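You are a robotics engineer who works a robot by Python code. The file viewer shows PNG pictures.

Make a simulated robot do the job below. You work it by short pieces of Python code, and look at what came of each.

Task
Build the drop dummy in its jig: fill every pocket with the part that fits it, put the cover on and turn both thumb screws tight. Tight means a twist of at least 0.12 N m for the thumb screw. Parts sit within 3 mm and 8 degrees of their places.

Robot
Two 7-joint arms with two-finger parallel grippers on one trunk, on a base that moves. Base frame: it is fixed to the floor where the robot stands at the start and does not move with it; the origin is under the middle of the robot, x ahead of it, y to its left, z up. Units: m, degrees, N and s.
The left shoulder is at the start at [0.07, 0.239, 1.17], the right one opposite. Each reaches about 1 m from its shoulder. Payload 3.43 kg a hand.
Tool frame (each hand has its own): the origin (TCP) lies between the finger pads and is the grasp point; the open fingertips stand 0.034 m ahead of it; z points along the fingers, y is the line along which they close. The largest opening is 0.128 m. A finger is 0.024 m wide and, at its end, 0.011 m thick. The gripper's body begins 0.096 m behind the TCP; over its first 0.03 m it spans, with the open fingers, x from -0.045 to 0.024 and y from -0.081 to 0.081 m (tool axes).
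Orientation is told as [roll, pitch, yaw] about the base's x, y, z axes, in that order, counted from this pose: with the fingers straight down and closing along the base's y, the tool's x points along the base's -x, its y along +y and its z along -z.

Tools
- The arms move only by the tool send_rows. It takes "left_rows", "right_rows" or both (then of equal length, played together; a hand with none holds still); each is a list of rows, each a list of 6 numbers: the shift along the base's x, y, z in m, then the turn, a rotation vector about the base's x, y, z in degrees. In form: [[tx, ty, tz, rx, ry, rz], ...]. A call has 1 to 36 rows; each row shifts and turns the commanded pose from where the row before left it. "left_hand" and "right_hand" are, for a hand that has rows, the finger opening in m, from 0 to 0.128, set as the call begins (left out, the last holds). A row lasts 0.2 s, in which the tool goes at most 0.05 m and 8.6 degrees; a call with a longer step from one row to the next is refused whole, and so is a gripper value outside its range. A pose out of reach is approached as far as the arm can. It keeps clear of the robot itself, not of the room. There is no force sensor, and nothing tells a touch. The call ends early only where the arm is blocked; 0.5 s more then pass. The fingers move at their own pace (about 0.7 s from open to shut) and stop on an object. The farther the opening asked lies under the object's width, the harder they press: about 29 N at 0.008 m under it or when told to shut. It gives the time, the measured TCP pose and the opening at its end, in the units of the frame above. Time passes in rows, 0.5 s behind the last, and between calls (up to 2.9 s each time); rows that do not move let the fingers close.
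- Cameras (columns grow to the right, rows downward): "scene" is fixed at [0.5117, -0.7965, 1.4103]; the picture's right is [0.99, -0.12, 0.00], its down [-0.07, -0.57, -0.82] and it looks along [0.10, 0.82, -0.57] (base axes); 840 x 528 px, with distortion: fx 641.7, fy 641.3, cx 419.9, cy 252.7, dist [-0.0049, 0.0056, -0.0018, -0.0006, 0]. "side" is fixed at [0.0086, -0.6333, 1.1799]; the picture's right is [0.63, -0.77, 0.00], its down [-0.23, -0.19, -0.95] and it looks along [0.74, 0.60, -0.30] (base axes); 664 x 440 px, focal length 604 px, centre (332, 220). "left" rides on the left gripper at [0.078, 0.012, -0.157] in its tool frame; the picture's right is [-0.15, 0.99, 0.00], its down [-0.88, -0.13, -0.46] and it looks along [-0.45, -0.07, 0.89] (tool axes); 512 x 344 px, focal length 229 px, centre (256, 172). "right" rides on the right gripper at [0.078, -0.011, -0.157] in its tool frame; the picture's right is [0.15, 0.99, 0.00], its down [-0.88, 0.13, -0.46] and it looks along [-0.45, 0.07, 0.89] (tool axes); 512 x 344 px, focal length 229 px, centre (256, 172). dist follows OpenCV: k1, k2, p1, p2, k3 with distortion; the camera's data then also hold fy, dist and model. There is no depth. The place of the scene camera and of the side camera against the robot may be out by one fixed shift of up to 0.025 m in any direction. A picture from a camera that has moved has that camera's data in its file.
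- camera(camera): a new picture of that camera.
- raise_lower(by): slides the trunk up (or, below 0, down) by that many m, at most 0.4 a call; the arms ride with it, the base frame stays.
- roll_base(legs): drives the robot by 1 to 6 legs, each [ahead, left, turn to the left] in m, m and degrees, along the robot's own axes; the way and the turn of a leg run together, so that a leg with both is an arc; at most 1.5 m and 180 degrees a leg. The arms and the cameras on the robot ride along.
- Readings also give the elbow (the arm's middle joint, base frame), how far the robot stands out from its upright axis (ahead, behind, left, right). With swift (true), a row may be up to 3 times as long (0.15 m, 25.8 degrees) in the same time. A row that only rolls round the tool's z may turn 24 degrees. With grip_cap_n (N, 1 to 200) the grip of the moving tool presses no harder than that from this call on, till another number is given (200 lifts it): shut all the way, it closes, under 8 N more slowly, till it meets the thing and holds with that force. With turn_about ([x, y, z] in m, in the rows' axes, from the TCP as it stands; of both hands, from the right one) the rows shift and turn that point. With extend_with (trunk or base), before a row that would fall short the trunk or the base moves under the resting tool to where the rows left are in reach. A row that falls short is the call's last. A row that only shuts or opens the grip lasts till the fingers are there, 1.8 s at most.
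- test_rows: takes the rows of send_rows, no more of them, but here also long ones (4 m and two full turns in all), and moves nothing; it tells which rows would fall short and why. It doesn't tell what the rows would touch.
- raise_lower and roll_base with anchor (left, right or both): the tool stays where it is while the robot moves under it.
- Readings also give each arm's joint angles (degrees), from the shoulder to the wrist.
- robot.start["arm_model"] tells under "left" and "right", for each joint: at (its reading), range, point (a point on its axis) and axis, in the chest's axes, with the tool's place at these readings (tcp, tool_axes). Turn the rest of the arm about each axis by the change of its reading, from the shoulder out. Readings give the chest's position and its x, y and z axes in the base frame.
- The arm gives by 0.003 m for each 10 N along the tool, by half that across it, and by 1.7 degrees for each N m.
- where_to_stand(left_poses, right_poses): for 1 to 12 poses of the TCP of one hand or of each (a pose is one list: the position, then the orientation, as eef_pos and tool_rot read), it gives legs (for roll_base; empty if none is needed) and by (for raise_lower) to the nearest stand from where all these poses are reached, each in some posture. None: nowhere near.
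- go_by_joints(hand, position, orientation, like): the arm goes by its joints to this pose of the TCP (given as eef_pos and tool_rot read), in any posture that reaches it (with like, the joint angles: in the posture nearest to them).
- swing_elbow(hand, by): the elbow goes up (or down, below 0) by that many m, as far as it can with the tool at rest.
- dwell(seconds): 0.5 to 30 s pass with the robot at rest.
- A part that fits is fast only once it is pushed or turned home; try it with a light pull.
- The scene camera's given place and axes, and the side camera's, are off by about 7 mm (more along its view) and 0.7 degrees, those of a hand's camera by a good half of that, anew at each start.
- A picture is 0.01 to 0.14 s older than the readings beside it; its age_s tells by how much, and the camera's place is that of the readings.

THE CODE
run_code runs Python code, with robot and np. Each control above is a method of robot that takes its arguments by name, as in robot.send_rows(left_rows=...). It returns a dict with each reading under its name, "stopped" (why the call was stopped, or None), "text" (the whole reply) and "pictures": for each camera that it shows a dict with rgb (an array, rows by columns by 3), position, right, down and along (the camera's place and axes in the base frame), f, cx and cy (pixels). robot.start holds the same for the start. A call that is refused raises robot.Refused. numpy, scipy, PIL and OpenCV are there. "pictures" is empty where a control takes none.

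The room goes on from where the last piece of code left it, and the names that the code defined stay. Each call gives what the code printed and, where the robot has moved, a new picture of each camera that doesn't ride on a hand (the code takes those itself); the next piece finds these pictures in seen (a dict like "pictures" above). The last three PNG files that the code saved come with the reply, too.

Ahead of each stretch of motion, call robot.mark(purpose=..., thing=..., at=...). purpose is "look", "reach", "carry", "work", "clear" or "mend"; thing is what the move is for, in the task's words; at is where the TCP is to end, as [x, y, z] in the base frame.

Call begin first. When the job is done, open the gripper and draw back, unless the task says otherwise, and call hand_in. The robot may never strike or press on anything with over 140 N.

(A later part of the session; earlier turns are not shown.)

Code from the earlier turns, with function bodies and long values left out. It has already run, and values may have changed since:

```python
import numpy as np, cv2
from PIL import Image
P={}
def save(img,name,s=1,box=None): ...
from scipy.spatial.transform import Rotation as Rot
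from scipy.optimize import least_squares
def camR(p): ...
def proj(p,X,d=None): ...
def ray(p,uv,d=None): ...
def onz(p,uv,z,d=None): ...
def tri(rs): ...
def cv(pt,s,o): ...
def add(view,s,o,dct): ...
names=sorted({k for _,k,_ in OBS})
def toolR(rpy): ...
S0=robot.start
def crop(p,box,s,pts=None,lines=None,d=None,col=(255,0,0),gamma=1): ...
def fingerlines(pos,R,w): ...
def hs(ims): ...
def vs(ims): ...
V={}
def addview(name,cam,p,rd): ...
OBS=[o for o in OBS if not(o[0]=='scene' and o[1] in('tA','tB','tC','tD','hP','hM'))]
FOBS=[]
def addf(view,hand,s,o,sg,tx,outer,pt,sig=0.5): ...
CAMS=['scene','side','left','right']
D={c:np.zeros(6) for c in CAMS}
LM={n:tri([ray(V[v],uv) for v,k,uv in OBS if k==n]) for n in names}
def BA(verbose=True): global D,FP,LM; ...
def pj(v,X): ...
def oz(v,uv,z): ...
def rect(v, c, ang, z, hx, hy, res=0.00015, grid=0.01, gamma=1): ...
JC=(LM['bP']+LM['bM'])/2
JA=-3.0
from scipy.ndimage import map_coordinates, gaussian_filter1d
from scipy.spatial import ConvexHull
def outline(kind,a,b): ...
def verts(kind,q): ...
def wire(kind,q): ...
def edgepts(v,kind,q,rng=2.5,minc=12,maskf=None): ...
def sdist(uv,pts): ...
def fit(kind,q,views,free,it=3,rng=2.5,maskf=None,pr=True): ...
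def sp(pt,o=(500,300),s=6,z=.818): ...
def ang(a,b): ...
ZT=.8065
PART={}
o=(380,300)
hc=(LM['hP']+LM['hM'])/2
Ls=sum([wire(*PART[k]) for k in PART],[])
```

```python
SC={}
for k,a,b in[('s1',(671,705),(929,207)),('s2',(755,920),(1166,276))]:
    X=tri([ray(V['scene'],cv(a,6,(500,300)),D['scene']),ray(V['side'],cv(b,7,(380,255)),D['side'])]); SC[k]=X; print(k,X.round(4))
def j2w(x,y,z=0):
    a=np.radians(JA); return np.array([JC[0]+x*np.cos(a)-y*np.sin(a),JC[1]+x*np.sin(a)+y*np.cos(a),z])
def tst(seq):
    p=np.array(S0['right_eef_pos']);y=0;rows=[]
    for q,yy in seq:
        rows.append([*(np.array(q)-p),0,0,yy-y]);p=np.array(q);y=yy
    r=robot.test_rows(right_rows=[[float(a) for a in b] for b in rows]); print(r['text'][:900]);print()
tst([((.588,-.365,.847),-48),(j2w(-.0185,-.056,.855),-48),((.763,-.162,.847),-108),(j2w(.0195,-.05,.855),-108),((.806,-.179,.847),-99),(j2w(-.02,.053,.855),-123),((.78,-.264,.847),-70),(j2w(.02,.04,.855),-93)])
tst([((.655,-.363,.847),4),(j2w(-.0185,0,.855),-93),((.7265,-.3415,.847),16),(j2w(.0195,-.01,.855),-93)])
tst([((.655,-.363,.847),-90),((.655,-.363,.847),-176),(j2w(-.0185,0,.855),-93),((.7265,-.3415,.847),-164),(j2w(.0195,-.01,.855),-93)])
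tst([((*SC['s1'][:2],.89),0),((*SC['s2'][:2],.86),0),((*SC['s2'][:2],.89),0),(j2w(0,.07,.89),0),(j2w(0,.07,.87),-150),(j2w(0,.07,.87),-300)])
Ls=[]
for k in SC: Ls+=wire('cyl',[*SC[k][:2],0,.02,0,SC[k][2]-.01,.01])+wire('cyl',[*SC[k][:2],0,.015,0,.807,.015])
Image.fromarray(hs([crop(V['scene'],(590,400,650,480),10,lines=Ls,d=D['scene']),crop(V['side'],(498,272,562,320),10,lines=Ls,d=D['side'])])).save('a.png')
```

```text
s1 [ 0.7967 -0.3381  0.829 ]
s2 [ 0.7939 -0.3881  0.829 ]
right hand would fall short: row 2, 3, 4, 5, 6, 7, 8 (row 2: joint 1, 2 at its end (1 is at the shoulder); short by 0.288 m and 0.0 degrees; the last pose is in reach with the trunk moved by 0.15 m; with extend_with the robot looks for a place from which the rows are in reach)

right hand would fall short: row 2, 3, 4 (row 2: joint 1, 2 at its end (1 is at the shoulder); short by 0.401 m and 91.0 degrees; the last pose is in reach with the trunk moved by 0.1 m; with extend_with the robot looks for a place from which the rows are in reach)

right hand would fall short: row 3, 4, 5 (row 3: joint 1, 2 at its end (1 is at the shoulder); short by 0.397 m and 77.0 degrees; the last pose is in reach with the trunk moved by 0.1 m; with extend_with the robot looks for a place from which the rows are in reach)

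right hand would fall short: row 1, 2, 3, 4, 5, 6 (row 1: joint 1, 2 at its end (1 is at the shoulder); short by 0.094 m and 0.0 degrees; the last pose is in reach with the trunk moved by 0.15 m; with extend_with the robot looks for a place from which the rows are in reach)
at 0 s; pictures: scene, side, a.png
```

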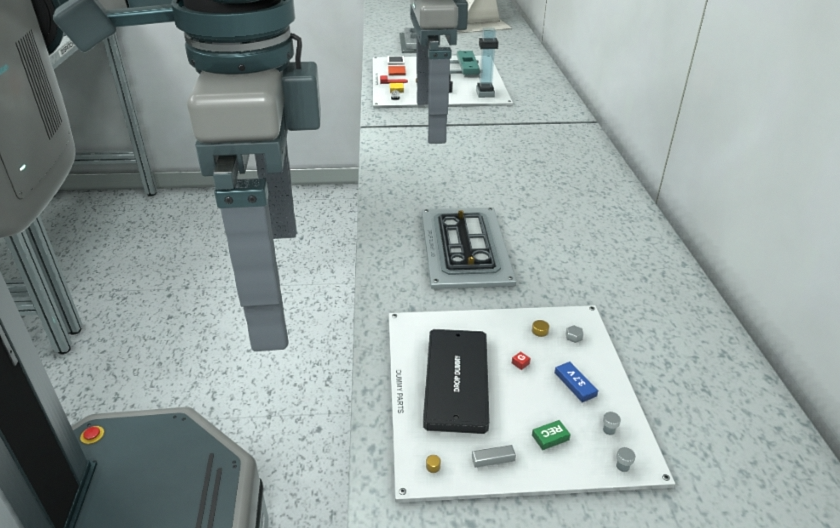

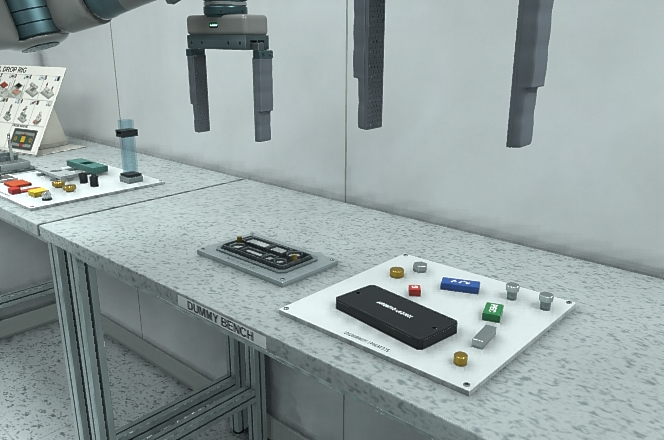

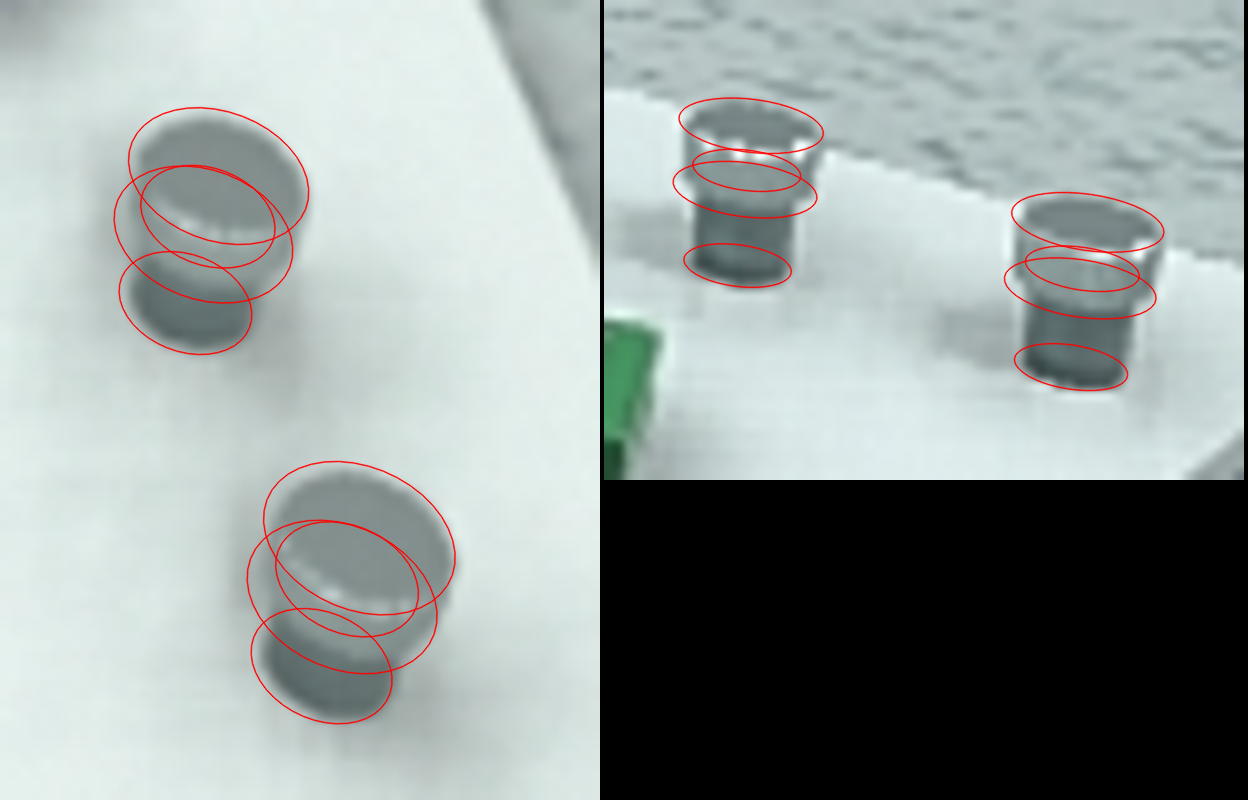

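```python
AM=S0['arm_model']
CH=np.array(S0['chest position']); CA=np.array(S0['chest axes']).T
def fk(hand,q,ch=None):
    m=AM[hand]; R=np.eye(3); t=np.zeros(3); pts=[]
    for i in range(7):
        ax=np.array(m['axis'][i]);ax=ax/np.linalg.norm(ax); p=np.array(m['point'][i])
        pts.append(R@p+t)
        Ri=Rot.from_rotvec(ax*np.radians(q[i]-m['at'][i])).as_matrix()
        t=R@(p-Ri@p)+t; R=R@Ri
    ch=CH if ch is None else ch
    return CA@(R@np.array(m['tcp'])+t)+ch, CA@R@np.array(m['tool_axes']).T, [CA@p+ch for p in pts]
print(fk('right',AM['right']['at'])[:2])
def ik(hand,pos,yaw,q0,ez=None,w=1e-4):
    rg=np.array(AM[hand]['range']); Rt=toolR([0,0,yaw])
    def res(q):
        p,R,pts=fk(hand,q)
        r=np.r_[(p-pos)*100,Rot.from_matrix(R@Rt.T).as_rotvec()*30,(q-q0)*w]
        if ez is not None: r=np.r_[r,(pts[3][2]-ez)*1]
        return r
    s=least_squares(res,np.clip(q0,rg[:,0]+.1,rg[:,1]-.1),bounds=(rg[:,0],rg[:,1]))
    p,R,pts=fk(hand,s.x); return s.x,np.linalg.norm(p-pos),pts[3]
poses=[((.588,-.365,.88),-48),(j2w(-.0185,-.056,.855),-48),((.763,-.162,.847),-108),((.806,-.179,.847),-99),(j2w(-.02,.053,.855),-123),((.78,-.264,.847),-70),(j2w(.02,.04,.855),-93),((.655,-.363,.847),4),((.7265,-.3415,.847),16),((.794,-.388,.86),0),(j2w(0,.07,.87),0)]
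for ez in(1.05,1.12,1.2):
    q=np.array([80,40,-60,80,-70,90,-110.])*np.array([1,1,1,1,1,1,1])
    print(ez)
    for p,y in poses:
        qq,e,el=ik('right',np.array(p),y,q,ez); print(np.round(p,3),y,qq.round(0),round(e,4),el.round(2)); q=qq
print(robot.where_to_stand(right_poses=[[*map(float,p),0,0,y] for p,y in poses])['text'])
```

```text
(array([ 0.45285674, -0.39115476,  1.12932722]), array([[-1.00002508e+00, -2.04940000e-04,  2.80000000e-03],
       [-1.92080000e-04,  1.00000156e+00, -1.00000000e-04],
       [-2.80024000e-03, -9.92400000e-05, -1.00002664e+00]]))
1.05
[ 0.588 -0.365  0.88 ] -48 [  61.   53.  -56.  102. -105.  103.  -89.] 0.0 [ 0.32 -0.56  1.05]
[0.676 0.009 0.855] -48 [  72.    8.  -72.   72. -112.   99.  -72.] 0.0 [ 0.48 -0.26  1.05]
[ 0.763 -0.162  0.847] -108 [  71.   16.  -62.   58. -117.   98.  -37.] 0.0 [ 0.47 -0.33  1.05]
[ 0.806 -0.179  0.847] -99 [  71.    7.  -42.   39. -138.  100.  -62.] 0.0 [ 0.48 -0.27  1.05]
[0.681 0.118 0.855] -123 [  72.   -9.  -66.   54. -121.  100.   -1.] 0.0 [ 0.47 -0.14  1.05]
[ 0.78  -0.264  0.847] -70 [  70.   22.  -56.   53. -120.   98.  -87.] 0.0 [ 0.46 -0.37  1.05]
[0.72  0.103 0.855] -93 [  70.  -14.  -51.   42. -136.  101.  -43.] 0.0 [ 0.46 -0.11  1.05]
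[ 0.655 -0.363  0.847] 4 [  65.   47.  -63.   87. -107.   97. -149.] 0.0 [ 0.36 -0.53  1.05]
[ 0.726 -0.342  0.847] 16 [  68.   36.  -61.   69. -112.   98. -169.] 0.0 [ 0.41 -0.47  1.05]
[ 0.794 -0.388  0.86 ] 0 [  75.   27.  -59.   39. -117.   95. -172.] 0.0 [ 0.46 -0.41  1.08]
[0.701 0.134 0.87 ] 0 [  70.  -17.  -48.   43. -139.  104. -134.] 0.0 [ 0.46 -0.09  1.05]
1.12
[ 0.588 -0.365  0.88 ] -48 [ 78.  57. -81. 102. -97.  90. -87.] 0.0 [ 0.33 -0.58  1.12]
[0.676 0.009 0.855] -48 [ 83.   9. -92.  72. -95.  86. -69.] 0.0 [ 0.5  -0.28  1.12]
[ 0.763 -0.162  0.847] -108 [ 83.  19. -91.  58. -94.  84. -33.] 0.0 [ 0.48 -0.35  1.12]
[ 0.806 -0.179  0.847] -99 [ 83.  13. -90.  39. -93.  84. -54.] 0.0 [ 0.49 -0.3   1.12]
[0.681 0.118 0.855] -123 [ 83.  -6. -92.  54. -95.  86.   4.] 0.0 [ 0.49 -0.16  1.12]
[ 0.78  -0.264  0.847] -70 [ 83.  25. -90.  53. -94.  84. -82.] 0.0 [ 0.47 -0.39  1.12]
[0.72  0.103 0.855] -93 [ 83.  -9. -90.  42. -95.  86. -36.] 0.0 [ 0.48 -0.14  1.12]
[ 0.655 -0.363  0.847] 4 [  80.   49.  -88.   87.  -96.   84. -146.] 0.0 [ 0.37 -0.54  1.12]
[ 0.726 -0.342  0.847] 16 [  82.   39.  -89.   69.  -95.   84. -166.] 0.0 [ 0.42 -0.48  1.12]
[ 0.794 -0.388  0.86 ] 0 [  82.   29.  -83.   39.  -97.   87. -170.] 0.0 [ 0.46 -0.42  1.12]
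[0.701 0.134 0.87 ] 0 [  83.  -11.  -86.   43.  -99.   88. -125.] 0.0 [ 0.48 -0.12  1.12]
1.2
[ 0.588 -0.365  0.88 ] -48 [  99.   56. -111.  102.  -88.   75.  -86.] 0.0 [ 0.34 -0.57  1.2 ]
[0.676 0.009 0.855] -48 [  96.    6. -114.   72.  -77.   70.  -70.] 0.0 [ 0.5  -0.26  1.2 ]
[ 0.763 -0.162  0.847] -108 [  97.   15. -123.   58.  -66.   67.  -36.] 0.0 [ 0.49 -0.32  1.2 ]
[ 0.806 -0.179  0.847] -99 [  98.    5. -147.   39.  -37.   65.  -63.] 0.0 [ 0.5  -0.26  1.2 ]
[0.681 0.118 0.855] -123 [  97.  -10. -121.   54.  -65.   69.    1.] 0.0 [ 0.49 -0.14  1.2 ]
[ 0.78  -0.264  0.847] -70 [  97.   21. -128.   53.  -61.   67.  -86.] 0.0 [ 0.48 -0.37  1.2 ]
[0.72  0.103 0.855] -93 [  97.  -15. -134.   42.  -48.   67.  -42.] 0.0 [ 0.48 -0.11  1.2 ]
[ 0.655 -0.363  0.847] 4 [  98.   46. -118.   87.  -83.   69. -146.] 0.0 [ 0.39 -0.53  1.2 ]
[ 0.726 -0.342  0.847] 16 [  97.   36. -121.   69.  -74.   68. -167.] 0.0 [ 0.43 -0.46  1.2 ]
[ 0.794 -0.388  0.86 ] 0 [  94.   26. -123.   39.  -63.   73. -172.] 0.0 [ 0.47 -0.4   1.18]
[0.701 0.134 0.87 ] 0 [  97.  -15. -126.   43.  -56.   71. -129.] 0.0 [ 0.48 -0.1   1.2 ]
legs: [[0.15, 0.0, 0.0]]
by: 0.0
at 0 s; pictures: scene, side
```

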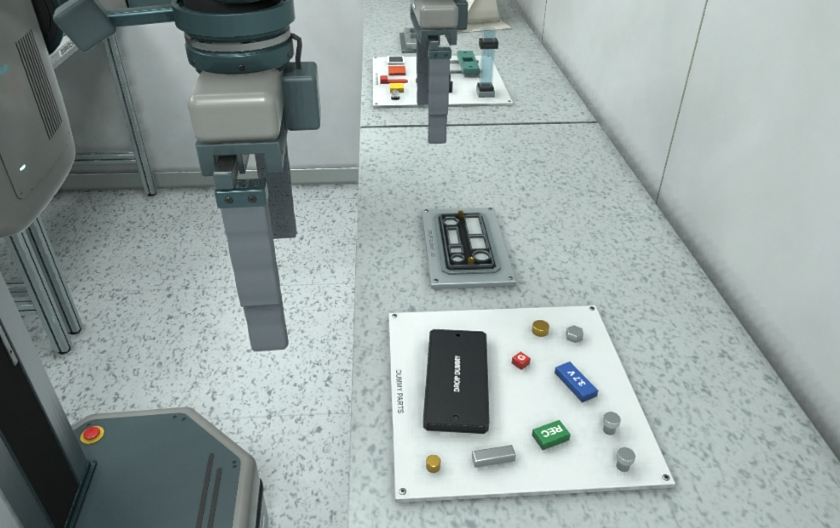

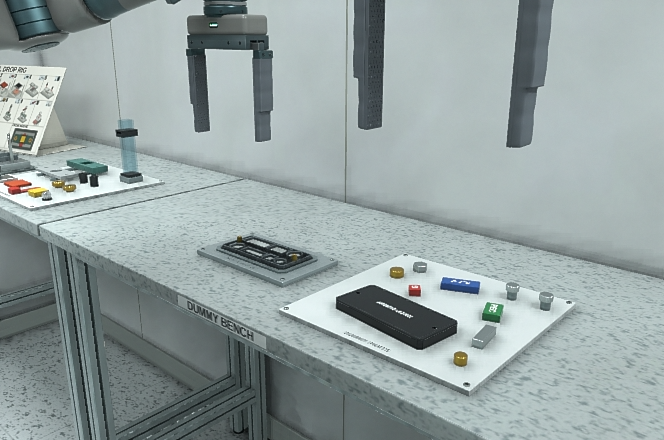

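```python
q0=np.array(S0['right_joint angles'])
tgt=np.array([.588,-.365,.93])
q1,e,el=ik('right',tgt,-48,np.array([78,57,-81,102,-97,90,-87.]),1.14); print(q1.round(1),e,el)
ok=True
for s in np.linspace(0,1,9):
    p,R,pts=fk('right',q0+(q1-q0)*s); print(s,p.round(3),R[:,2].round(2),pts[3].round(2)); ok&=p[2]>.9
LOG=[]
def rdg(r):
    global RD
    RD=r; LOG.append({k:r[k] for k in r if k not in('pictures','text')})
    print('t',r['t'],'stopped',r['stopped'],'R',r['right_eef_pos'],r['right_tool_rot'],'w',r['right_width'],'q',r['right_joint angles'])
    return r
def snap(name,cams=('right','scene','side')):
    for c in cams:
        r=robot.camera(camera=c); addview(name+'_'+c[:2],c,r['pictures'][c],RD)
if ok:
    robot.mark(purpose='reach',thing='small brass disc',at=[.588,-.365,.847])
    r=rdg(robot.go_by_joints(hand='right',position=tgt.tolist(),orientation=[0,0,-48],like=q1.round(1).tolist()))
    print(r['text'])
    snap('a0')
    Ls=sum([wire(*PART[k]) for k in PART],[])
    Image.fromarray(crop(V['a0_ri'],(0,0,512,344),3,lines=Ls,d=D['right'])).save('a.png')
```

```text
[ 82.2  57.  -79.5 102.8 -93.3  94.8 -86.7] 1.1045817690212062e-09 [ 0.32875159 -0.58061518  1.13999905]
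0.0 [ 0.453 -0.391  1.129] [ 0. -0. -1.] [ 0.17 -0.57  1.42]
0.125 [ 0.438 -0.468  1.119] [ 0.06  0.04 -1.  ] [ 0.11 -0.61  1.38]
0.25 [ 0.424 -0.519  1.085] [ 0.09  0.11 -0.99] [ 0.08 -0.64  1.32]
0.375 [ 0.422 -0.539  1.037] [ 0.09  0.18 -0.98] [ 0.07 -0.66  1.25]
0.5 [ 0.437 -0.53   0.986] [ 0.07  0.24 -0.97] [ 0.09 -0.67  1.19]
0.625 [ 0.467 -0.498  0.945] [ 0.03  0.27 -0.96] [ 0.14 -0.66  1.14]
0.75 [ 0.505 -0.454  0.92 ] [-0.    0.24 -0.97] [ 0.2  -0.64  1.11]
0.875 [ 0.547 -0.406  0.915] [-0.02  0.15 -0.99] [ 0.27 -0.62  1.11]
1.0 [ 0.588 -0.365  0.93 ] [-0. -0. -1.] [ 0.33 -0.58  1.14]
t 5.9 stopped None R [0.5877, -0.3648, 0.9299] [0.3, 0.0, -48.3] w 0.1282 q [80.7, 57.3, -76.9, 104.0, -93.7, 95.9, -85.9]
t: 5.9
left_eef_pos: [0.6384, 0.0702, 1.0553]
left_tool_rot: [0.2, 0.1, 0.1]
left_width: 0.128
left_joint angles: [93.4, 20.3, -75.5, 87.6, -87.5, 105.8, -112.0]
left_elbow: [0.4828, 0.3594, 1.2037]
right_eef_pos: [0.5877, -0.3648, 0.9299]
right_tool_rot: [0.3, 0.0, -48.3]
right_width: 0.1282
right_joint angles: [80.7, 57.3, -76.9, 104.0, -93.7, 95.9, -85.9]
right_elbow: [0.3267, -0.5835, 1.1382]
trunk travel left (down, up): [-0.65, 0.29]
robot x, y, heading: [-0.0022, -0.0016, 0.1]
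stands out: [0.689, 0.299, 0.435, 0.663]
chest position: [0.0049, -0.0004, 1.1696]
chest axes: [[1.0, 0.0, -0.0044], [0.0, 1.0, 0.0011], [0.0044, -0.0011, 1.0]]
at 6 s; pictures: scene, side, a.png
```

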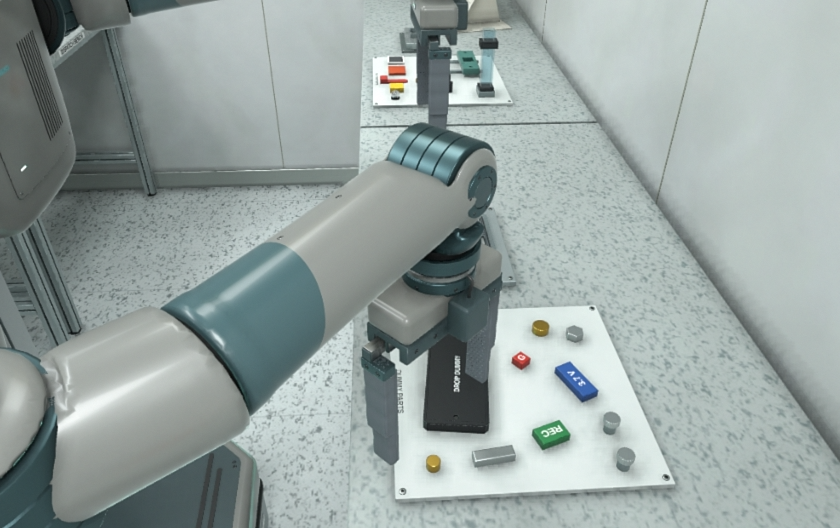

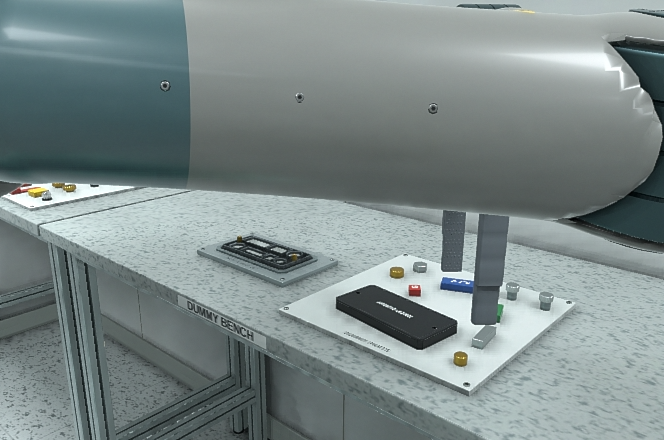

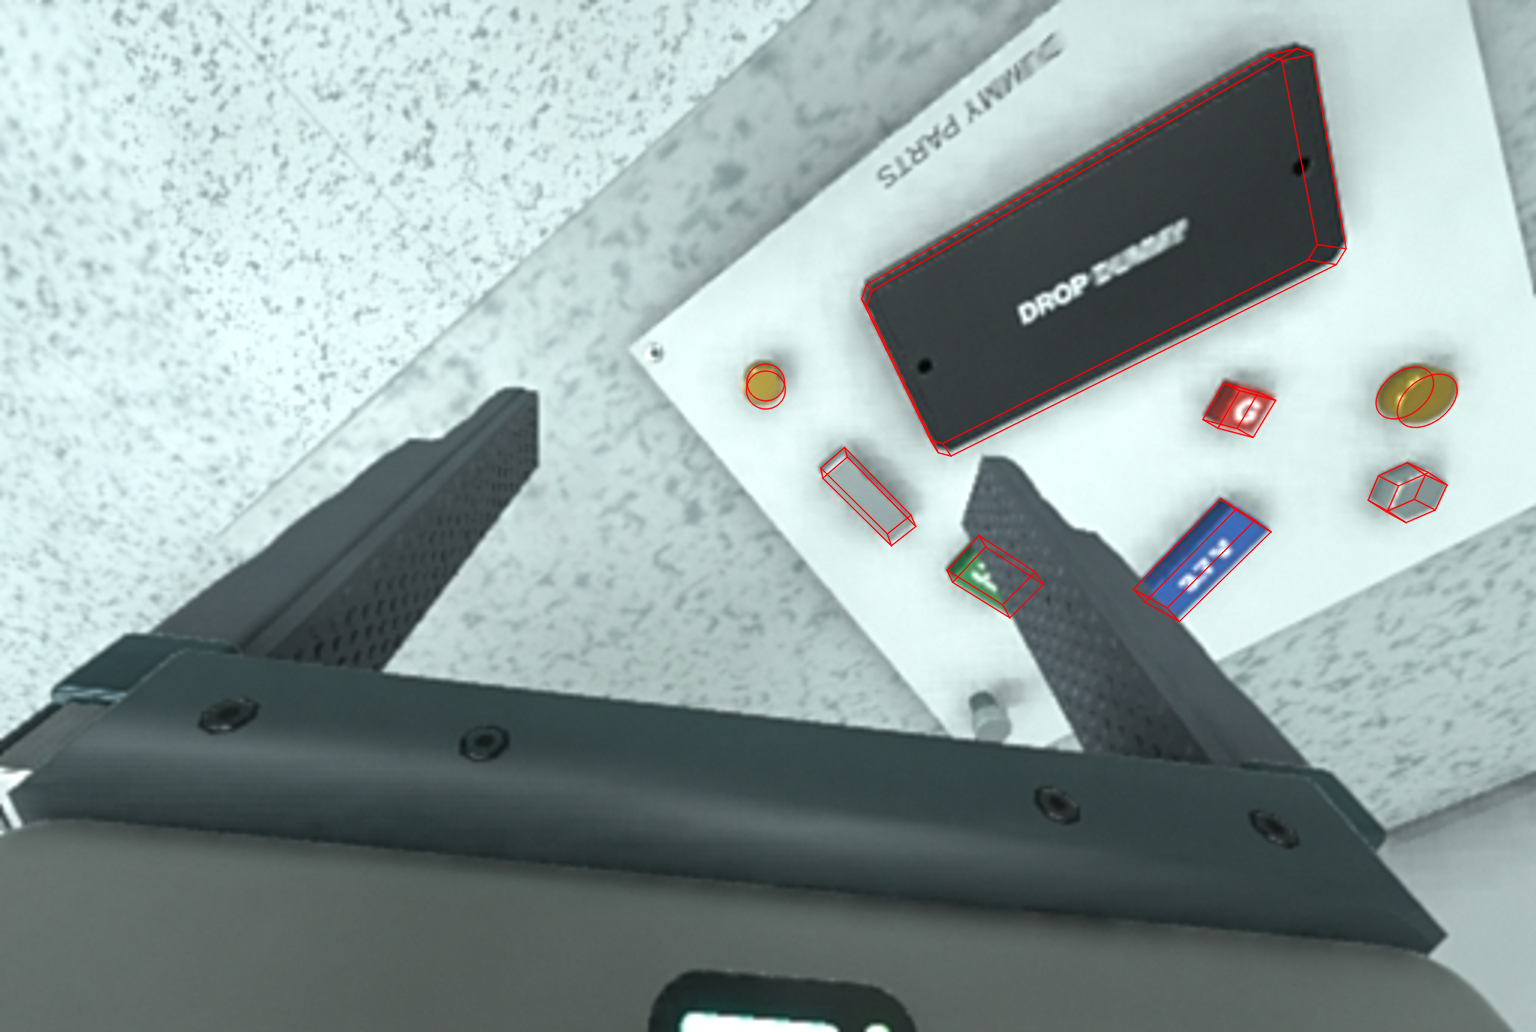

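```python
def onzs(p,uv,z,d):
    R=camR(p); c=np.array(p['position'],float); c=c+R@d[:3]; R=R@Rot.from_rotvec(d[3:6]).as_matrix()
    x0=(uv[:,0]-p['cx'])/p['f']; y0=(uv[:,1]-p['cy'])/p.get('fy',p['f']); x,y=x0,y0
    if 'dist' in p:
        k1,k2,p1,p2,k3=p['dist']
        for _ in range(3):
            r2=x*x+y*y; k=1+k1*r2+k2*r2**2
            x,y=(x0-(2*p1*x*y+p2*(r2+2*x*x)))/k,(y0-(p1*(r2+2*y*y)+2*p2*x*y))/k
    v=np.c_[x,y,np.ones(len(x))]@R.T
    return c+v*((z-c[2])/v[:,2])[:,None]
ZB=.801
GX=np.arange(.49,1.05,.001); GY=np.arange(-.65,.5,.001)
def ortho(v):
    X,Y=np.meshgrid(GX,GY,indexing='ij'); W=np.c_[X.ravel(),Y.ravel(),np.full(X.size,ZB)]
    uv=pj(v,W).reshape(X.shape+(2,)).astype(np.float32)-.5
    g=V[v]['rgb'].astype(np.float32).mean(2)
    im=cv2.remap(g,uv[...,0],uv[...,1],cv2.INTER_CUBIC,borderValue=0)
    front=((W-V[v]['position'])@V[v]['along']>.05).reshape(X.shape)
    ok=((im>95)&front).astype(np.uint8)
    def infoot(A,B,C,m):
        pl=np.array([[(LM[k][1]-GY[0])*1000,(LM[k][0]-GX[0])*1000] for k in (A,B,C[0],C[1])],np.int32)
        mk=np.zeros(X.shape,np.uint8);cv2.fillPoly(mk,[pl],1);return cv2.dilate(mk,np.ones((m,m),np.uint8))
    ok&=1-infoot('jA','jB',('jD','jC'),45); ok&=1-infoot('tA','tB',('tD','tC'),45)
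    hp=cv2.GaussianBlur(im,(0,0),1.0)-cv2.GaussianBlur(im,(0,0),5)
    return hp,ok
BM={}
def benchmatch(a,b,h=18,sr=5,thr=.72):
    A,oa=ortho(a);B,ob=ortho(b); ok=oa&ob; out=[]
    for i in range(h+sr+8,len(GX)-h-sr,24):
        for j in range(h+sr,len(GY)-h-sr,24):
            if not ok[i-h-3:i+h+4,j-h-3:j+h+4].all(): continue
            c=cv2.matchTemplate(B[i-h-sr:i+h+sr+1,j-h-sr:j+h+sr+1],A[i-h:i+h+1,j-h:j+h+1],cv2.TM_CCOEFF_NORMED)
            k,l=np.unravel_index(c.argmax(),c.shape)
            if c[k,l]<thr or min(k,l)==0 or max(k,l)==2*sr: continue
            n=c[k-1:k+2,l-1:l+2].astype(float); g=np.array([n[2,1]-n[0,1],n[1,2]-n[1,0]])/2
            Hs=np.array([[n[2,1]+n[0,1]-2*n[1,1],(n[2,2]+n[0,0]-n[0,2]-n[2,0])/4],[0,n[1,2]+n[1,0]-2*n[1,1]]]);Hs[1,0]=Hs[0,1]
            dd=-np.linalg.solve(Hs,g)
            if np.abs(dd).max()>1: continue
            X=np.array([GX[i],GY[j],ZB]); Y=X+np.r_[(np.array([k,l])-sr+dd)*.001,0]
            out.append(np.r_[pj(a,X)[0],pj(b,Y)[0],(Y-X)[:2]*1e3])
    out=np.array(out).reshape(-1,6); BM[(a,b)]=out
    print(a,b,len(out),out[:,4:].mean(0).round(2) if len(out) else '',out[:,4:].std(0).round(2) if len(out) else '')
for a,b in[('scene','side'),('scene','left'),('scene','right'),('left','right'),('scene','a0_ri'),('right','a0_ri'),('left','a0_ri')]: benchmatch(a,b)
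FR=fingerlines(np.array(RD['right_eef_pos']),toolR(RD['right_tool_rot']),.1282+.0024)
Image.fromarray(vs([hs([crop(V['a0_sc'],(365,425,445,505),8,lines=FR,d=D['scene']),crop(V['a0_sc'],(450,340,510,400),8,lines=FR,d=D['scene'],gamma=.6)]),crop(V['a0_si'],(430,245,520,335),7,lines=FR,d=D['side'],gamma=.7)])).save('a.png')
Image.fromarray(hs([crop(V['a0_ri'],(205,105,325,145),10),crop(V['a0_ri'],(420,40,450,70),10,gamma=.5)])).save('b.png')
```

```text
scene side 338 [-2.96 -0.53] [0.81 0.46]
scene left 204 [-0.2   2.72] [0.3  0.99]
scene right 75 [-0.41  1.11] [0.25 0.27]
left right 48 [-0.41 -1.38] [0.21 0.26]
scene a0_ri 16 [-2.68  2.07] [0.1  0.18]
right a0_ri 14 [-2.22  0.76] [0.07 0.11]
left a0_ri 3 [-2.22 -2.53] [0.12 0.09]
at 6 s; pictures: a.png, b.png
```

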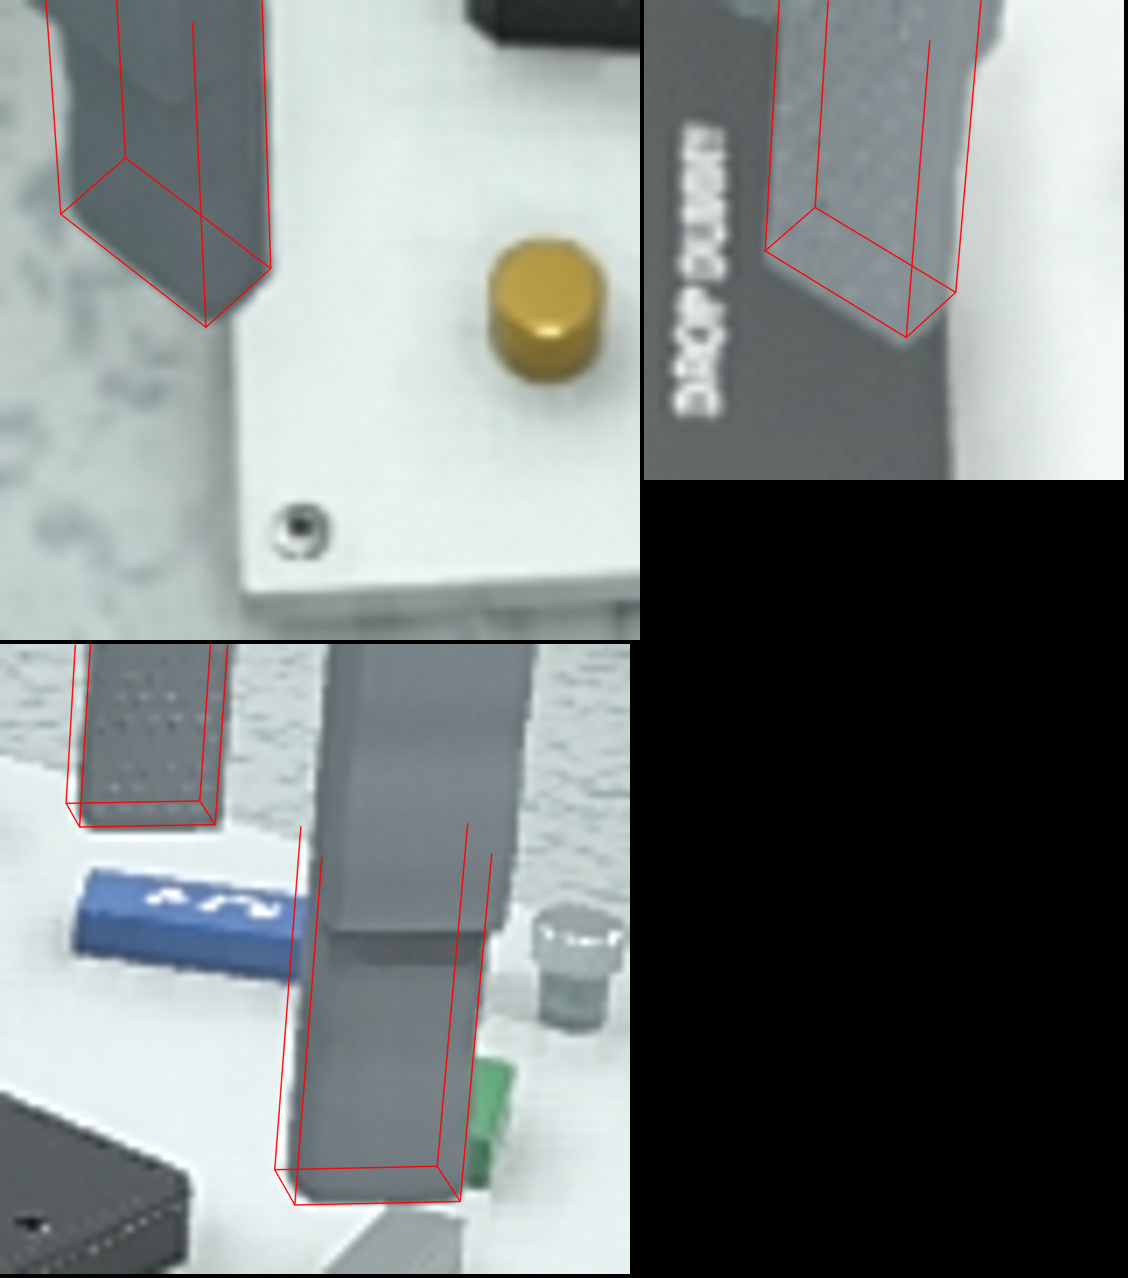

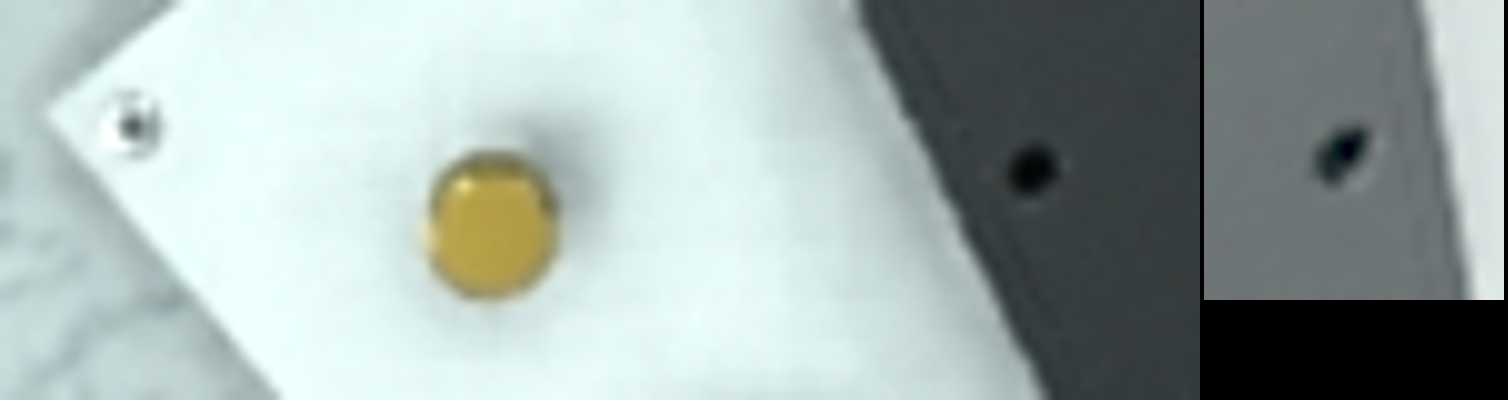

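```python
addf('a0_sc','right',8,(365,425),-1,-1,0,(271,273),.6)
addf('a0_sc','right',8,(450,340),1,1,0,(119,260),.6);addf('a0_sc','right',8,(450,340),1,-1,0,(260,346),.6)
addf('a0_si','right',7,(430,245),1,1,0,(82,187),.6);addf('a0_si','right',7,(430,245),1,-1,0,(221,185),.6)
add('a0_ri',10,(205,105),dict(tC=(134,126),hM=(1034,170)));add('a0_ri',10,(420,40),dict(hP=(137,157)))
DV={}   # per-view pose offsets of hand views
FF={'left':1.,'right':1.}
def dv(v,d=None,dvv=None):
    d=D if d is None else d; dvv=DV if dvv is None else dvv
    return d[V[v]['cam']]+dvv.get(v,0)
def pj(v,X): return proj(V[v],X,dv(v))
def oz(v,uv,z): return onz(V[v],uv,z,dv(v))
def BA(verbose=True,sv=(.0003,.08)):
    global D,LM,FP,ZB,DV,TB
    names=sorted({k for _,k,_ in OBS})
    hv=sorted({v for v in [o[0] for o in OBS]+[a for k in BM for a in k if len(BM[k])] if V[v]['cam'] in('left','right')})
    for n in names:
        if n not in LM: LM[n]=tri([ray(V[v],uv,dv(v)) for v,k,uv in OBS if k==n])
    x0=np.r_[np.concatenate([D[c] for c in CAMS]),FP,ZB,np.concatenate([LM[n] for n in names]),np.concatenate([DV.get(v,np.zeros(6)) for v in hv])]
    o2=28+3*len(names)
    def un(x): return {c:x[6*i:6*i+6] for i,c in enumerate(CAMS)},x[24:27],x[27],{n:x[28+3*i:31+3*i] for i,n in enumerate(names)},{v:x[o2+6*i:o2+6*i+6] for i,v in enumerate(hv)}
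    vs_=sorted({o[0] for o in OBS}); G={v:([k for w,k,uv in OBS if w==v],np.array([uv for w,k,uv in OBS if w==v])) for v in vs_}
    FT=[(np.array(V[o[0]]['rd'][o[1]+'_eef_pos']),toolR(V[o[0]]['rd'][o[1]+'_tool_rot'])) for o in FOBS]
    def res(x,parts=False):
        d,fp,zb,L,dw=un(x); r1={};r2=[];r3=[];r4={}
        for v,(ks,uv) in G.items(): r1[v]=(proj(V[v],np.array([L[k] for k in ks]),dv(v,d,dw))-uv)/.35
        for (v,h,sg,tx,o,uv,sig),(p0,R_) in zip(FOBS,FT):
            X=p0+R_@[tx*(.012+fp[0]),sg*(V[v]['rd'][h+'_width']/2+fp[1]+o*.010),.034+fp[2]]
            r2.append((proj(V[v],X,d[V[v]['cam']])[0]-uv)/sig)
        for c in CAMS:
            st,sr=(.015,.7) if c in('scene','side') else (.004,.4)
            r3+=list(d[c][:3]/st)+list(d[c][3:]/np.radians(sr))
        for v in hv: r3+=list(dw[v][:3]/sv[0])+list(dw[v][3:]/np.radians(sv[1]))
        r3+=list(fp/[.001,.001,.0005])
        for g in('j','t'):
            z=np.array([L[g+a][2] for a in'ABCD']); r3+=list((z-z.mean())/.0002)
        r3+=[(L['bP'][2]-L['bM'][2])/.0002,(L['hP'][2]-L['hM'][2])/.0002]
        for (a,b),m in BM.items():
            if len(m): r4[(a,b)]=(onzs(V[a],m[:,:2],zb,dv(a,d,dw))-onzs(V[b],m[:,2:4],zb,dv(b,d,dw)))[:,:2]/(.0003*max(1,np.sqrt(len(m)/40)))
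        if parts: return r1,r2,r3,r4
        return np.concatenate([r.ravel() for r in r1.values()]+[np.ravel(r2),r3]+[r.ravel() for r in r4.values()])
    s=least_squares(res,x0,x_scale=1e-3,loss='soft_l1',f_scale=2,max_nfev=15)
    D,FP,ZB,LM,dw=un(s.x); DV.update(dw)
    sd=np.sqrt(np.diag(np.linalg.inv(s.jac.T@s.jac)))
    if verbose:
        print('cost',round(s.cost,1),'fp',FP.round(4),'ZB',round(ZB,4),(sd[27]*1e3).round(2))
        for i,c in enumerate(CAMS): print(c,(D[c][:3]*1e3).round(1),np.degrees(D[c][3:]).round(2),(sd[6*i:6*i+3]*1e3).round(1))
        for v in hv: print(' ',v,(DV[v][:3]*1e3).round(2),np.degrees(DV[v][3:]).round(2))
        for i,n in enumerate(names): print(n,LM[n].round(4),(sd[28+3*i:31+3*i]*1e3).round(1))
        r1,r2,r3,r4=res(s.x,True)
        print([(v,k,(r*.35).round(1)) for v in r1 for k,r in zip(G[v][0],r1[v]) if np.abs(r).max()>2])
        print([(o[:5],(r*o[6]).round(1)) for o,r in zip(FOBS,r2) if np.abs(r).max()>1.3])
        print({k:(np.sqrt((r**2).mean())*.3*max(1,np.sqrt(len(r)/40))).round(2) for k,r in r4.items()})
BA()
for a,b in list(BM): benchmatch(a,b)
BA()
```

```text
cost 152.1 fp [-0.0005  0.001  -0.0001] ZB 0.7996 0.6
scene [9.  9.3 4.3] [-0.12  0.07 -0.28] [0.5 0.5 0.8]
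side [ 7.7  4.8 -1.3] [ 0.24  0.18 -0.02] [0.7 0.6 0.7]
left [ 2.5 -1.3  8.4] [-0.12 -0.09  0.03] [0.4 0.4 0.6]
right [ 1.1 -0.2  0.4] [ 0.15  0.04 -0.1 ] [0.3 0.4 0.6]
  a0_ri [0.88 0.79 0.2 ] [-0.06  0.1  -0.03]
  left [-0.17  0.   -0.1 ] [-0.   -0.06  0.01]
  right [-0.01 -0.35 -0.15] [0.02 0.05 0.04]
bM [ 0.6942 -0.0061  0.8261] [0.5 0.6 0.7]
bP [0.7015 0.1332 0.826 ] [0.6 0.7 0.7]
hM [ 0.6211 -0.3106  0.8226] [0.4 0.3 0.7]
hP [ 0.6461 -0.173   0.8226] [0.4 0.4 0.7]
jA [0.6461 0.1682 0.8102] [0.6 0.7 0.7]
jB [0.7604 0.1625 0.8102] [0.7 0.7 0.7]
jC [ 0.6358 -0.0351  0.8102] [0.5 0.5 0.7]
jD [ 0.7487 -0.0416  0.8103] [0.6 0.7 0.7]
tA [ 0.567  -0.1075  0.8082] [0.4 0.5 0.7]
tB [ 0.8503 -0.1223  0.8084] [0.6 0.6 0.7]
tC [ 0.5519 -0.3912  0.8084] [0.4 0.3 0.7]
tD [ 0.8355 -0.406   0.8084] [0.6 0.5 0.7]
[]
[(('left', 'left', -1, -1, 0), array([0.8, 0.1])), (('scene', 'left', -1, 1, 1), array([1.4, 0.6])), (('a0_sc', 'right', 1, 1, 0), array([ 0.8, -0.1]))]
{('scene', 'side'): np.float64(0.43), ('scene', 'left'): np.float64(0.11), ('scene', 'right'): np.float64(0.24), ('left', 'right'): np.float64(0.18), ('scene', 'a0_ri'): np.float64(0.14), ('right', 'a0_ri'): np.float64(0.07), ('left', 'a0_ri'): np.float64(0.07)}
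scene side 383 [-0.01 -0.01] [0.38 0.41]
scene left 209 [0.01 0.01] [0.09 0.12]
scene right 76 [-0.01 -0.01] [0.21 0.24]
left right 48 [0.01 0.  ] [0.21 0.16]
scene a0_ri 17 [0.02 0.05] [0.09 0.05]
right a0_ri 15 [-0.04 -0.01] [0.06 0.06]
left a0_ri 3 [-0.02 -0.04] [0.09 0.07]
cost 136.5 fp [-0.0005  0.001  -0.0001] ZB 0.7996 0.6
scene [9.  9.2 4.3] [-0.13  0.07 -0.28] [0.5 0.5 0.8]
side [ 7.6  4.8 -1.2] [ 0.23  0.19 -0.02] [0.7 0.6 0.7]
left [ 2.5 -1.3  8.4] [-0.12 -0.1   0.04] [0.4 0.4 0.6]
right [ 1.2 -0.2  0.4] [ 0.15  0.03 -0.1 ] [0.3 0.4 0.6]
  a0_ri [0.95 0.75 0.22] [-0.07  0.09 -0.03]
  left [-0.17 -0.01 -0.1 ] [-0.   -0.06  0.01]
  right [-0.03 -0.32 -0.18] [0.02 0.06 0.04]
bM [ 0.6942 -0.0061  0.826 ] [0.5 0.6 0.7]
bP [0.7015 0.1332 0.826 ] [0.6 0.7 0.7]
hM [ 0.6211 -0.3107  0.8226] [0.4 0.3 0.7]
hP [ 0.6461 -0.1731  0.8226] [0.4 0.4 0.7]
jA [0.6461 0.1682 0.8102] [0.6 0.7 0.7]
jB [0.7604 0.1624 0.8102] [0.7 0.7 0.7]
jC [ 0.6358 -0.0352  0.8102] [0.5 0.5 0.7]
jD [ 0.7487 -0.0416  0.8103] [0.6 0.7 0.7]
tA [ 0.567  -0.1075  0.8083] [0.4 0.5 0.7]
tB [ 0.8503 -0.1224  0.8084] [0.6 0.6 0.7]
tC [ 0.5519 -0.3912  0.8084] [0.4 0.4 0.7]
tD [ 0.8355 -0.406   0.8084] [0.6 0.5 0.7]
[]
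[(('left', 'left', -1, -1, 0), array([0.8, 0.1])), (('scene', 'left', -1, 1, 1), array([1.4, 0.6])), (('a0_sc', 'right', 1, 1, 0), array([ 0.8, -0.1]))]
{('scene', 'side'): np.float64(0.39), ('scene', 'left'): np.float64(0.11), ('scene', 'right'): np.float64(0.23), ('left', 'right'): np.float64(0.18), ('scene', 'a0_ri'): np.float64(0.07), ('right', 'a0_ri'): np.float64(0.07), ('left', 'a0_ri'): np.float64(0.09)}
at 6 s; pictures: none, as the robot has not moved
```

```python
import time
def stopof(v): return v.split('_')[0] if '_' in v else 'st'
OFF={}  # (stop,hand)-> 6-vector world offset of the true hand pose
def handpose(v,h='right',off=None):
    off=OFF if off is None else off
    rd=V[v]['rd']; o=off.get((stopof(v),h),np.zeros(6))
    return np.array(rd[h+'_eef_pos'])+o[:3],Rot.from_rotvec(o[3:]).as_matrix()@toolR(rd[h+'_tool_rot'])
def dv(v,d=None,off=None):
    d=D if d is None else d; off=OFF if off is None else off
    c=V[v]['cam']
    if c in('scene','side') or (stopof(v),c) not in off: return d[c]
    o=off[(stopof(v),c)]
    if 'R' not in V[v]: V[v]['R']=camR(V[v])
    R=V[v]['R']; arm=V[v]['position']-np.array(V[v]['rd'][c+'_eef_pos'])
    return d[c]+np.r_[R.T@(o[:3]+np.cross(o[3:],arm)),R.T@o[3:]]
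_camR=camR
def camR(p):
    if 'R' not in p: p['R']=_camR(p)
    return p['R']
def BA(verbose=True,sv=(.0005,.1)):
    global D,LM,FP,ZB
    names=sorted({k for _,k,_ in OBS})
    hv=sorted({(stopof(v),V[v]['cam']) for v in [o[0] for o in OBS]+[a for k in BM for a in k if len(BM[k])] if V[v]['cam'] in('left','right')})
    for n in names:
        if n not in LM: LM[n]=tri([ray(V[v],uv,dv(v)) for v,k,uv in OBS if k==n])
    x0=np.r_[np.concatenate([D[c] for c in CAMS]),FP,ZB,np.concatenate([LM[n] for n in names]),np.concatenate([OFF.get(v,np.zeros(6)) for v in hv])]
    o2=28+3*len(names)
    def un(x): return {c:x[6*i:6*i+6] for i,c in enumerate(CAMS)},x[24:27],x[27],{n:x[28+3*i:31+3*i] for i,n in enumerate(names)},{v:x[o2+6*i:o2+6*i+6] for i,v in enumerate(hv)}
    vs_=sorted({o[0] for o in OBS}); G={v:([k for w,k,uv in OBS if w==v],np.array([uv for w,k,uv in OBS if w==v])) for v in vs_}
    fg={}
    for o in FOBS: fg.setdefault((o[0],o[1]),[]).append(o)
    def res(x,parts=False):
        d,fp,zb,L,dw=un(x); r1={};r2={};r3=[];r4={}; dc={}
        def dd(v):
            if v not in dc: dc[v]=dv(v,d,dw)
            return dc[v]
        for v,(ks,uv) in G.items(): r1[v]=(proj(V[v],np.array([L[k] for k in ks]),dd(v))-uv)/.35
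        for (v,h),os_ in fg.items():
            p0,R_=handpose(v,h,dw); w=V[v]['rd'][h+'_width']
            X=p0+np.array([[o[3]*(.012+fp[0]),o[2]*(w/2+fp[1]+o[4]*.010),.034+fp[2]] for o in os_])@R_.T
            r2[(v,h)]=(proj(V[v],X,dd(v))-np.array([o[5] for o in os_]))/np.array([o[6] for o in os_])[:,None]
        for c in CAMS:
            st,sr=(.015,.7) if c in('scene','side') else (.004,.4)
            r3+=list(d[c][:3]/st)+list(d[c][3:]/np.radians(sr))
        for v in hv: r3+=list(dw[v][:3]/sv[0])+list(dw[v][3:]/np.radians(sv[1]))
        r3+=list(fp/[.001,.001,.0005])
        for g in('j','t'):
            z=np.array([L[g+a][2] for a in'ABCD']); r3+=list((z-z.mean())/.0002)
        r3+=[(L['bP'][2]-L['bM'][2])/.0002,(L['hP'][2]-L['hM'][2])/.0002]
        for (a,b),m in BM.items():
            if len(m): r4[(a,b)]=(onzs(V[a],m[:,:2],zb,dd(a))-onzs(V[b],m[:,2:4],zb,dd(b)))[:,:2]/((.0005 if b=='side' else .0002)*max(1,np.sqrt(len(m)/40)))
        if parts: return r1,r2,r3,r4
        return np.concatenate([r.ravel() for r in r1.values()]+[r.ravel() for r in r2.values()]+[r3]+[r.ravel() for r in r4.values()])
    s=least_squares(res,x0,x_scale=1e-3,loss='soft_l1',f_scale=2,max_nfev=10)
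    D,FP,ZB,LM,dw=un(s.x); OFF.update(dw)
    sd=np.sqrt(np.diag(np.linalg.inv(s.jac.T@s.jac)))
    if verbose:
        print('cost',round(s.cost,1),'fp',FP.round(4),'ZB',round(ZB,4),(sd[27]*1e3).round(2))
        for i,c in enumerate(CAMS): print(c,(D[c][:3]*1e3).round(1),np.degrees(D[c][3:]).round(2),(sd[6*i:6*i+3]*1e3).round(1))
        for v in hv: print(' ',v,(OFF[v][:3]*1e3).round(2),np.degrees(OFF[v][3:]).round(2))
        print({n:LM[n].round(4).tolist() for n in names})
        r1,r2,r3,r4=res(s.x,True)
        print([(v,k,(r*.35).round(1)) for v in r1 for k,r in zip(G[v][0],r1[v]) if np.abs(r).max()>2])
        print({k:np.abs(r).max().round(1) for k,r in r2.items()})
        print({k:float(np.sqrt((r**2).mean()).round(2)) for k,r in r4.items()})
BA()
FREE={'cyl':[0,1,3,5,6],'hex':[0,1,2,3,5,6],'box':[0,1,2,3,4,5,6],'oct':[0,1,2,3,4,5,6]}
for k,(kind,q) in PART.items():
    views=['scene','side']+(['right'] if k not in('hex','cover') else [])+(['left'] if k in('G','rec','cover') else [])+(['a0_ri'] if k not in('rec',) else [])
    print(k,end=' ')
    PART[k]=(kind,fit(kind,q,views,FREE[kind],it=3))
```

```text
cost 146.9 fp [-0.0006  0.001  -0.0001] ZB 0.7996 0.7
scene [8.9 9.2 4.3] [-0.13  0.07 -0.28] [1.  0.6 1.1]
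side [ 7.6  4.8 -1.3] [ 0.23  0.18 -0.02] [1.2 0.6 1.2]
left [ 2.5 -1.4  8.4] [-0.13 -0.12  0.04] [0.5 0.5 0.7]
right [ 1.4 -0.1  0.2] [ 0.14  0.06 -0.1 ] [0.4 0.4 0.6]
  ('a0', 'right') [1.25 0.21 0.25] [-0.   -0.02  0.03]
  ('st', 'left') [-0.19 -0.27  0.08] [-0.02 -0.   -0.02]
  ('st', 'right') [-0.66 -0.16 -0.27] [ 0.02  0.01 -0.03]
{'bM': [0.6941, -0.0061, 0.826], 'bP': [0.7015, 0.1332, 0.826], 'hM': [0.6211, -0.3106, 0.8226], 'hP': [0.6461, -0.1729, 0.8226], 'jA': [0.6461, 0.1682, 0.8102], 'jB': [0.7603, 0.1625, 0.8102], 'jC': [0.6357, -0.0351, 0.8102], 'jD': [0.7487, -0.0416, 0.8103], 'tA': [0.567, -0.1075, 0.8082], 'tB': [0.8503, -0.1224, 0.8084], 'tC': [0.5518, -0.3912, 0.8084], 'tD': [0.8355, -0.406, 0.8084]}
[]
{('left', 'left'): np.float64(1.9), ('right', 'right'): np.float64(1.8), ('scene', 'right'): np.float64(1.1), ('scene', 'left'): np.float64(1.3), ('side', 'left'): np.float64(0.3), ('side', 'right'): np.float64(0.9), ('a0_sc', 'right'): np.float64(3.3), ('a0_si', 'right'): np.float64(1.6)}
{('scene', 'side'): 0.25, ('scene', 'left'): 0.23, ('scene', 'right'): 0.82, ('left', 'right'): 0.83, ('scene', 'a0_ri'): 0.21, ('right', 'a0_ri'): 0.45, ('left', 'a0_ri'): 0.46}
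big cyl [0.763, -0.162, 0.0, 0.0225, 0.0, 0.8082, 0.0105] n [56, 46, 30, 74] rms 0.16
hex hex [0.8057, -0.1784, 50.5492, 0.0209, 0.0, 0.8081, 0.0106] n [39, 27, 49] rms 0.16
G box [0.721, -0.2205, -53.9024, 0.0164, 0.016, 0.8083, 0.0109] n [38, 32, 14, 25, 52] rms 0.19
bat box [0.7802, -0.2637, 20.3118, 0.0219, 0.0555, 0.808, 0.0111] n [109, 85, 46, 91] rms 0.16
rec box [0.7263, -0.3408, -73.5673, 0.0224, 0.0355, 0.8083, 0.0108] n [88, 56, 30, 54] rms 0.21
bar box [0.6552, -0.3622, -85.4308, 0.0141, 0.0458, 0.8081, 0.0108] n [99, 63, 29, 51] rms 0.29
small cyl [0.588, -0.3647, 0.0, 0.0157, 0.0, 0.8082, 0.0107] n [55, 50, 25, 46] rms 0.22
cover oct [0.6338, -0.2416, -10.2158, 0.0755, 0.1595, 0.8078, 0.0145] n [295, 266, 232, 430] rms 0.19
at 6 s; pictures: none, as the robot has not moved
```

```python
sav=(dict(D),dict(LM),FP.copy(),ZB,dict(OFF),list(FOBS))
FOBS=[o for o in FOBS if o[0]!='right']
BA(sv=(.0002,.05))
FOBS=list(sav[5])
FR=fingerlines(*handpose('a0_ri'),.1282+.002)
Image.fromarray(hs([crop(V['a0_ri'],(140,115,200,175),9,lines=FR,gamma=.6,d=dv('a0_ri')),crop(V['a0_ri'],(305,140,365,200),9,lines=FR,gamma=.6,d=dv('a0_ri'))])).save('a.png')
for v in('right','a0_ri','left'):
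    h=V[v]['cam'];rd=V[v]['rd'];R=toolR(rd[h+'_tool_rot'])
    print(v,(R.T@(V[v]['position']-rd[h+'_eef_pos'])).round(4),(R.T@camR(V[v])).round(4).tolist())
```

```text
cost 142.2 fp [-0.0006  0.0008 -0.0001] ZB 0.7995 0.6
scene [8.3 8.9 6.2] [-0.13  0.13 -0.25] [0.6 0.5 0.8]
side [6.9 4.8 0.6] [ 0.23  0.22 -0.  ] [0.8 0.6 0.8]
left [ 2.9 -1.4  9.1] [-0.14 -0.17  0.1 ] [0.3 0.4 0.6]
right [ 2.8 -0.3  1.1] [ 0.11  0.07 -0.03] [0.4 0.4 0.6]
  ('a0', 'right') [0.35 0.2  0.24] [ 0.   -0.03  0.05]
  ('st', 'left') [ 0.01 -0.01  0.01] [-0.   -0.   -0.02]
  ('st', 'right') [-0.4  -0.18 -0.25] [-0.03  0.03 -0.04]
{'bM': [0.6945, -0.0056, 0.8259], 'bP': [0.702, 0.1335, 0.8259], 'hM': [0.6212, -0.3096, 0.8225], 'hP': [0.6463, -0.1723, 0.8225], 'jA': [0.6467, 0.1685, 0.8101], 'jB': [0.7608, 0.1626, 0.8101], 'jC': [0.6362, -0.0346, 0.8101], 'jD': [0.7489, -0.0412, 0.8102], 'tA': [0.5674, -0.1068, 0.8082], 'tB': [0.8503, -0.1219, 0.8083], 'tC': [0.552, -0.3901, 0.8083], 'tD': [0.8352, -0.4052, 0.8083]}
[]
{('left', 'left'): np.float64(1.6), ('scene', 'right'): np.float64(1.6), ('scene', 'left'): np.float64(1.2), ('side', 'left'): np.float64(0.5), ('side', 'right'): np.float64(2.2), ('a0_sc', 'right'): np.float64(1.9), ('a0_si', 'right'): np.float64(1.9)}
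{('scene', 'side'): 0.26, ('scene', 'left'): 0.23, ('scene', 'right'): 0.82, ('left', 'right'): 0.83, ('scene', 'a0_ri'): 0.26, ('right', 'a0_ri'): 0.31, ('left', 'a0_ri'): 0.43}
right [ 0.0774 -0.0101 -0.1557] [[0.1481, -0.8799, -0.4515], [0.989, 0.1321, 0.067], [0.0007, -0.4564, 0.8898]]
a0_ri [ 0.0774 -0.0122 -0.156 ] [[0.1467, -0.8814, -0.449], [0.9892, 0.131, 0.066], [0.0006, -0.4538, 0.8911]]
left [ 0.0784  0.0115 -0.1573] [[-0.1471, -0.8798, -0.452], [0.9891, -0.1293, -0.0703], [0.0034, -0.4575, 0.8892]]
at 6 s; pictures: a.png
```

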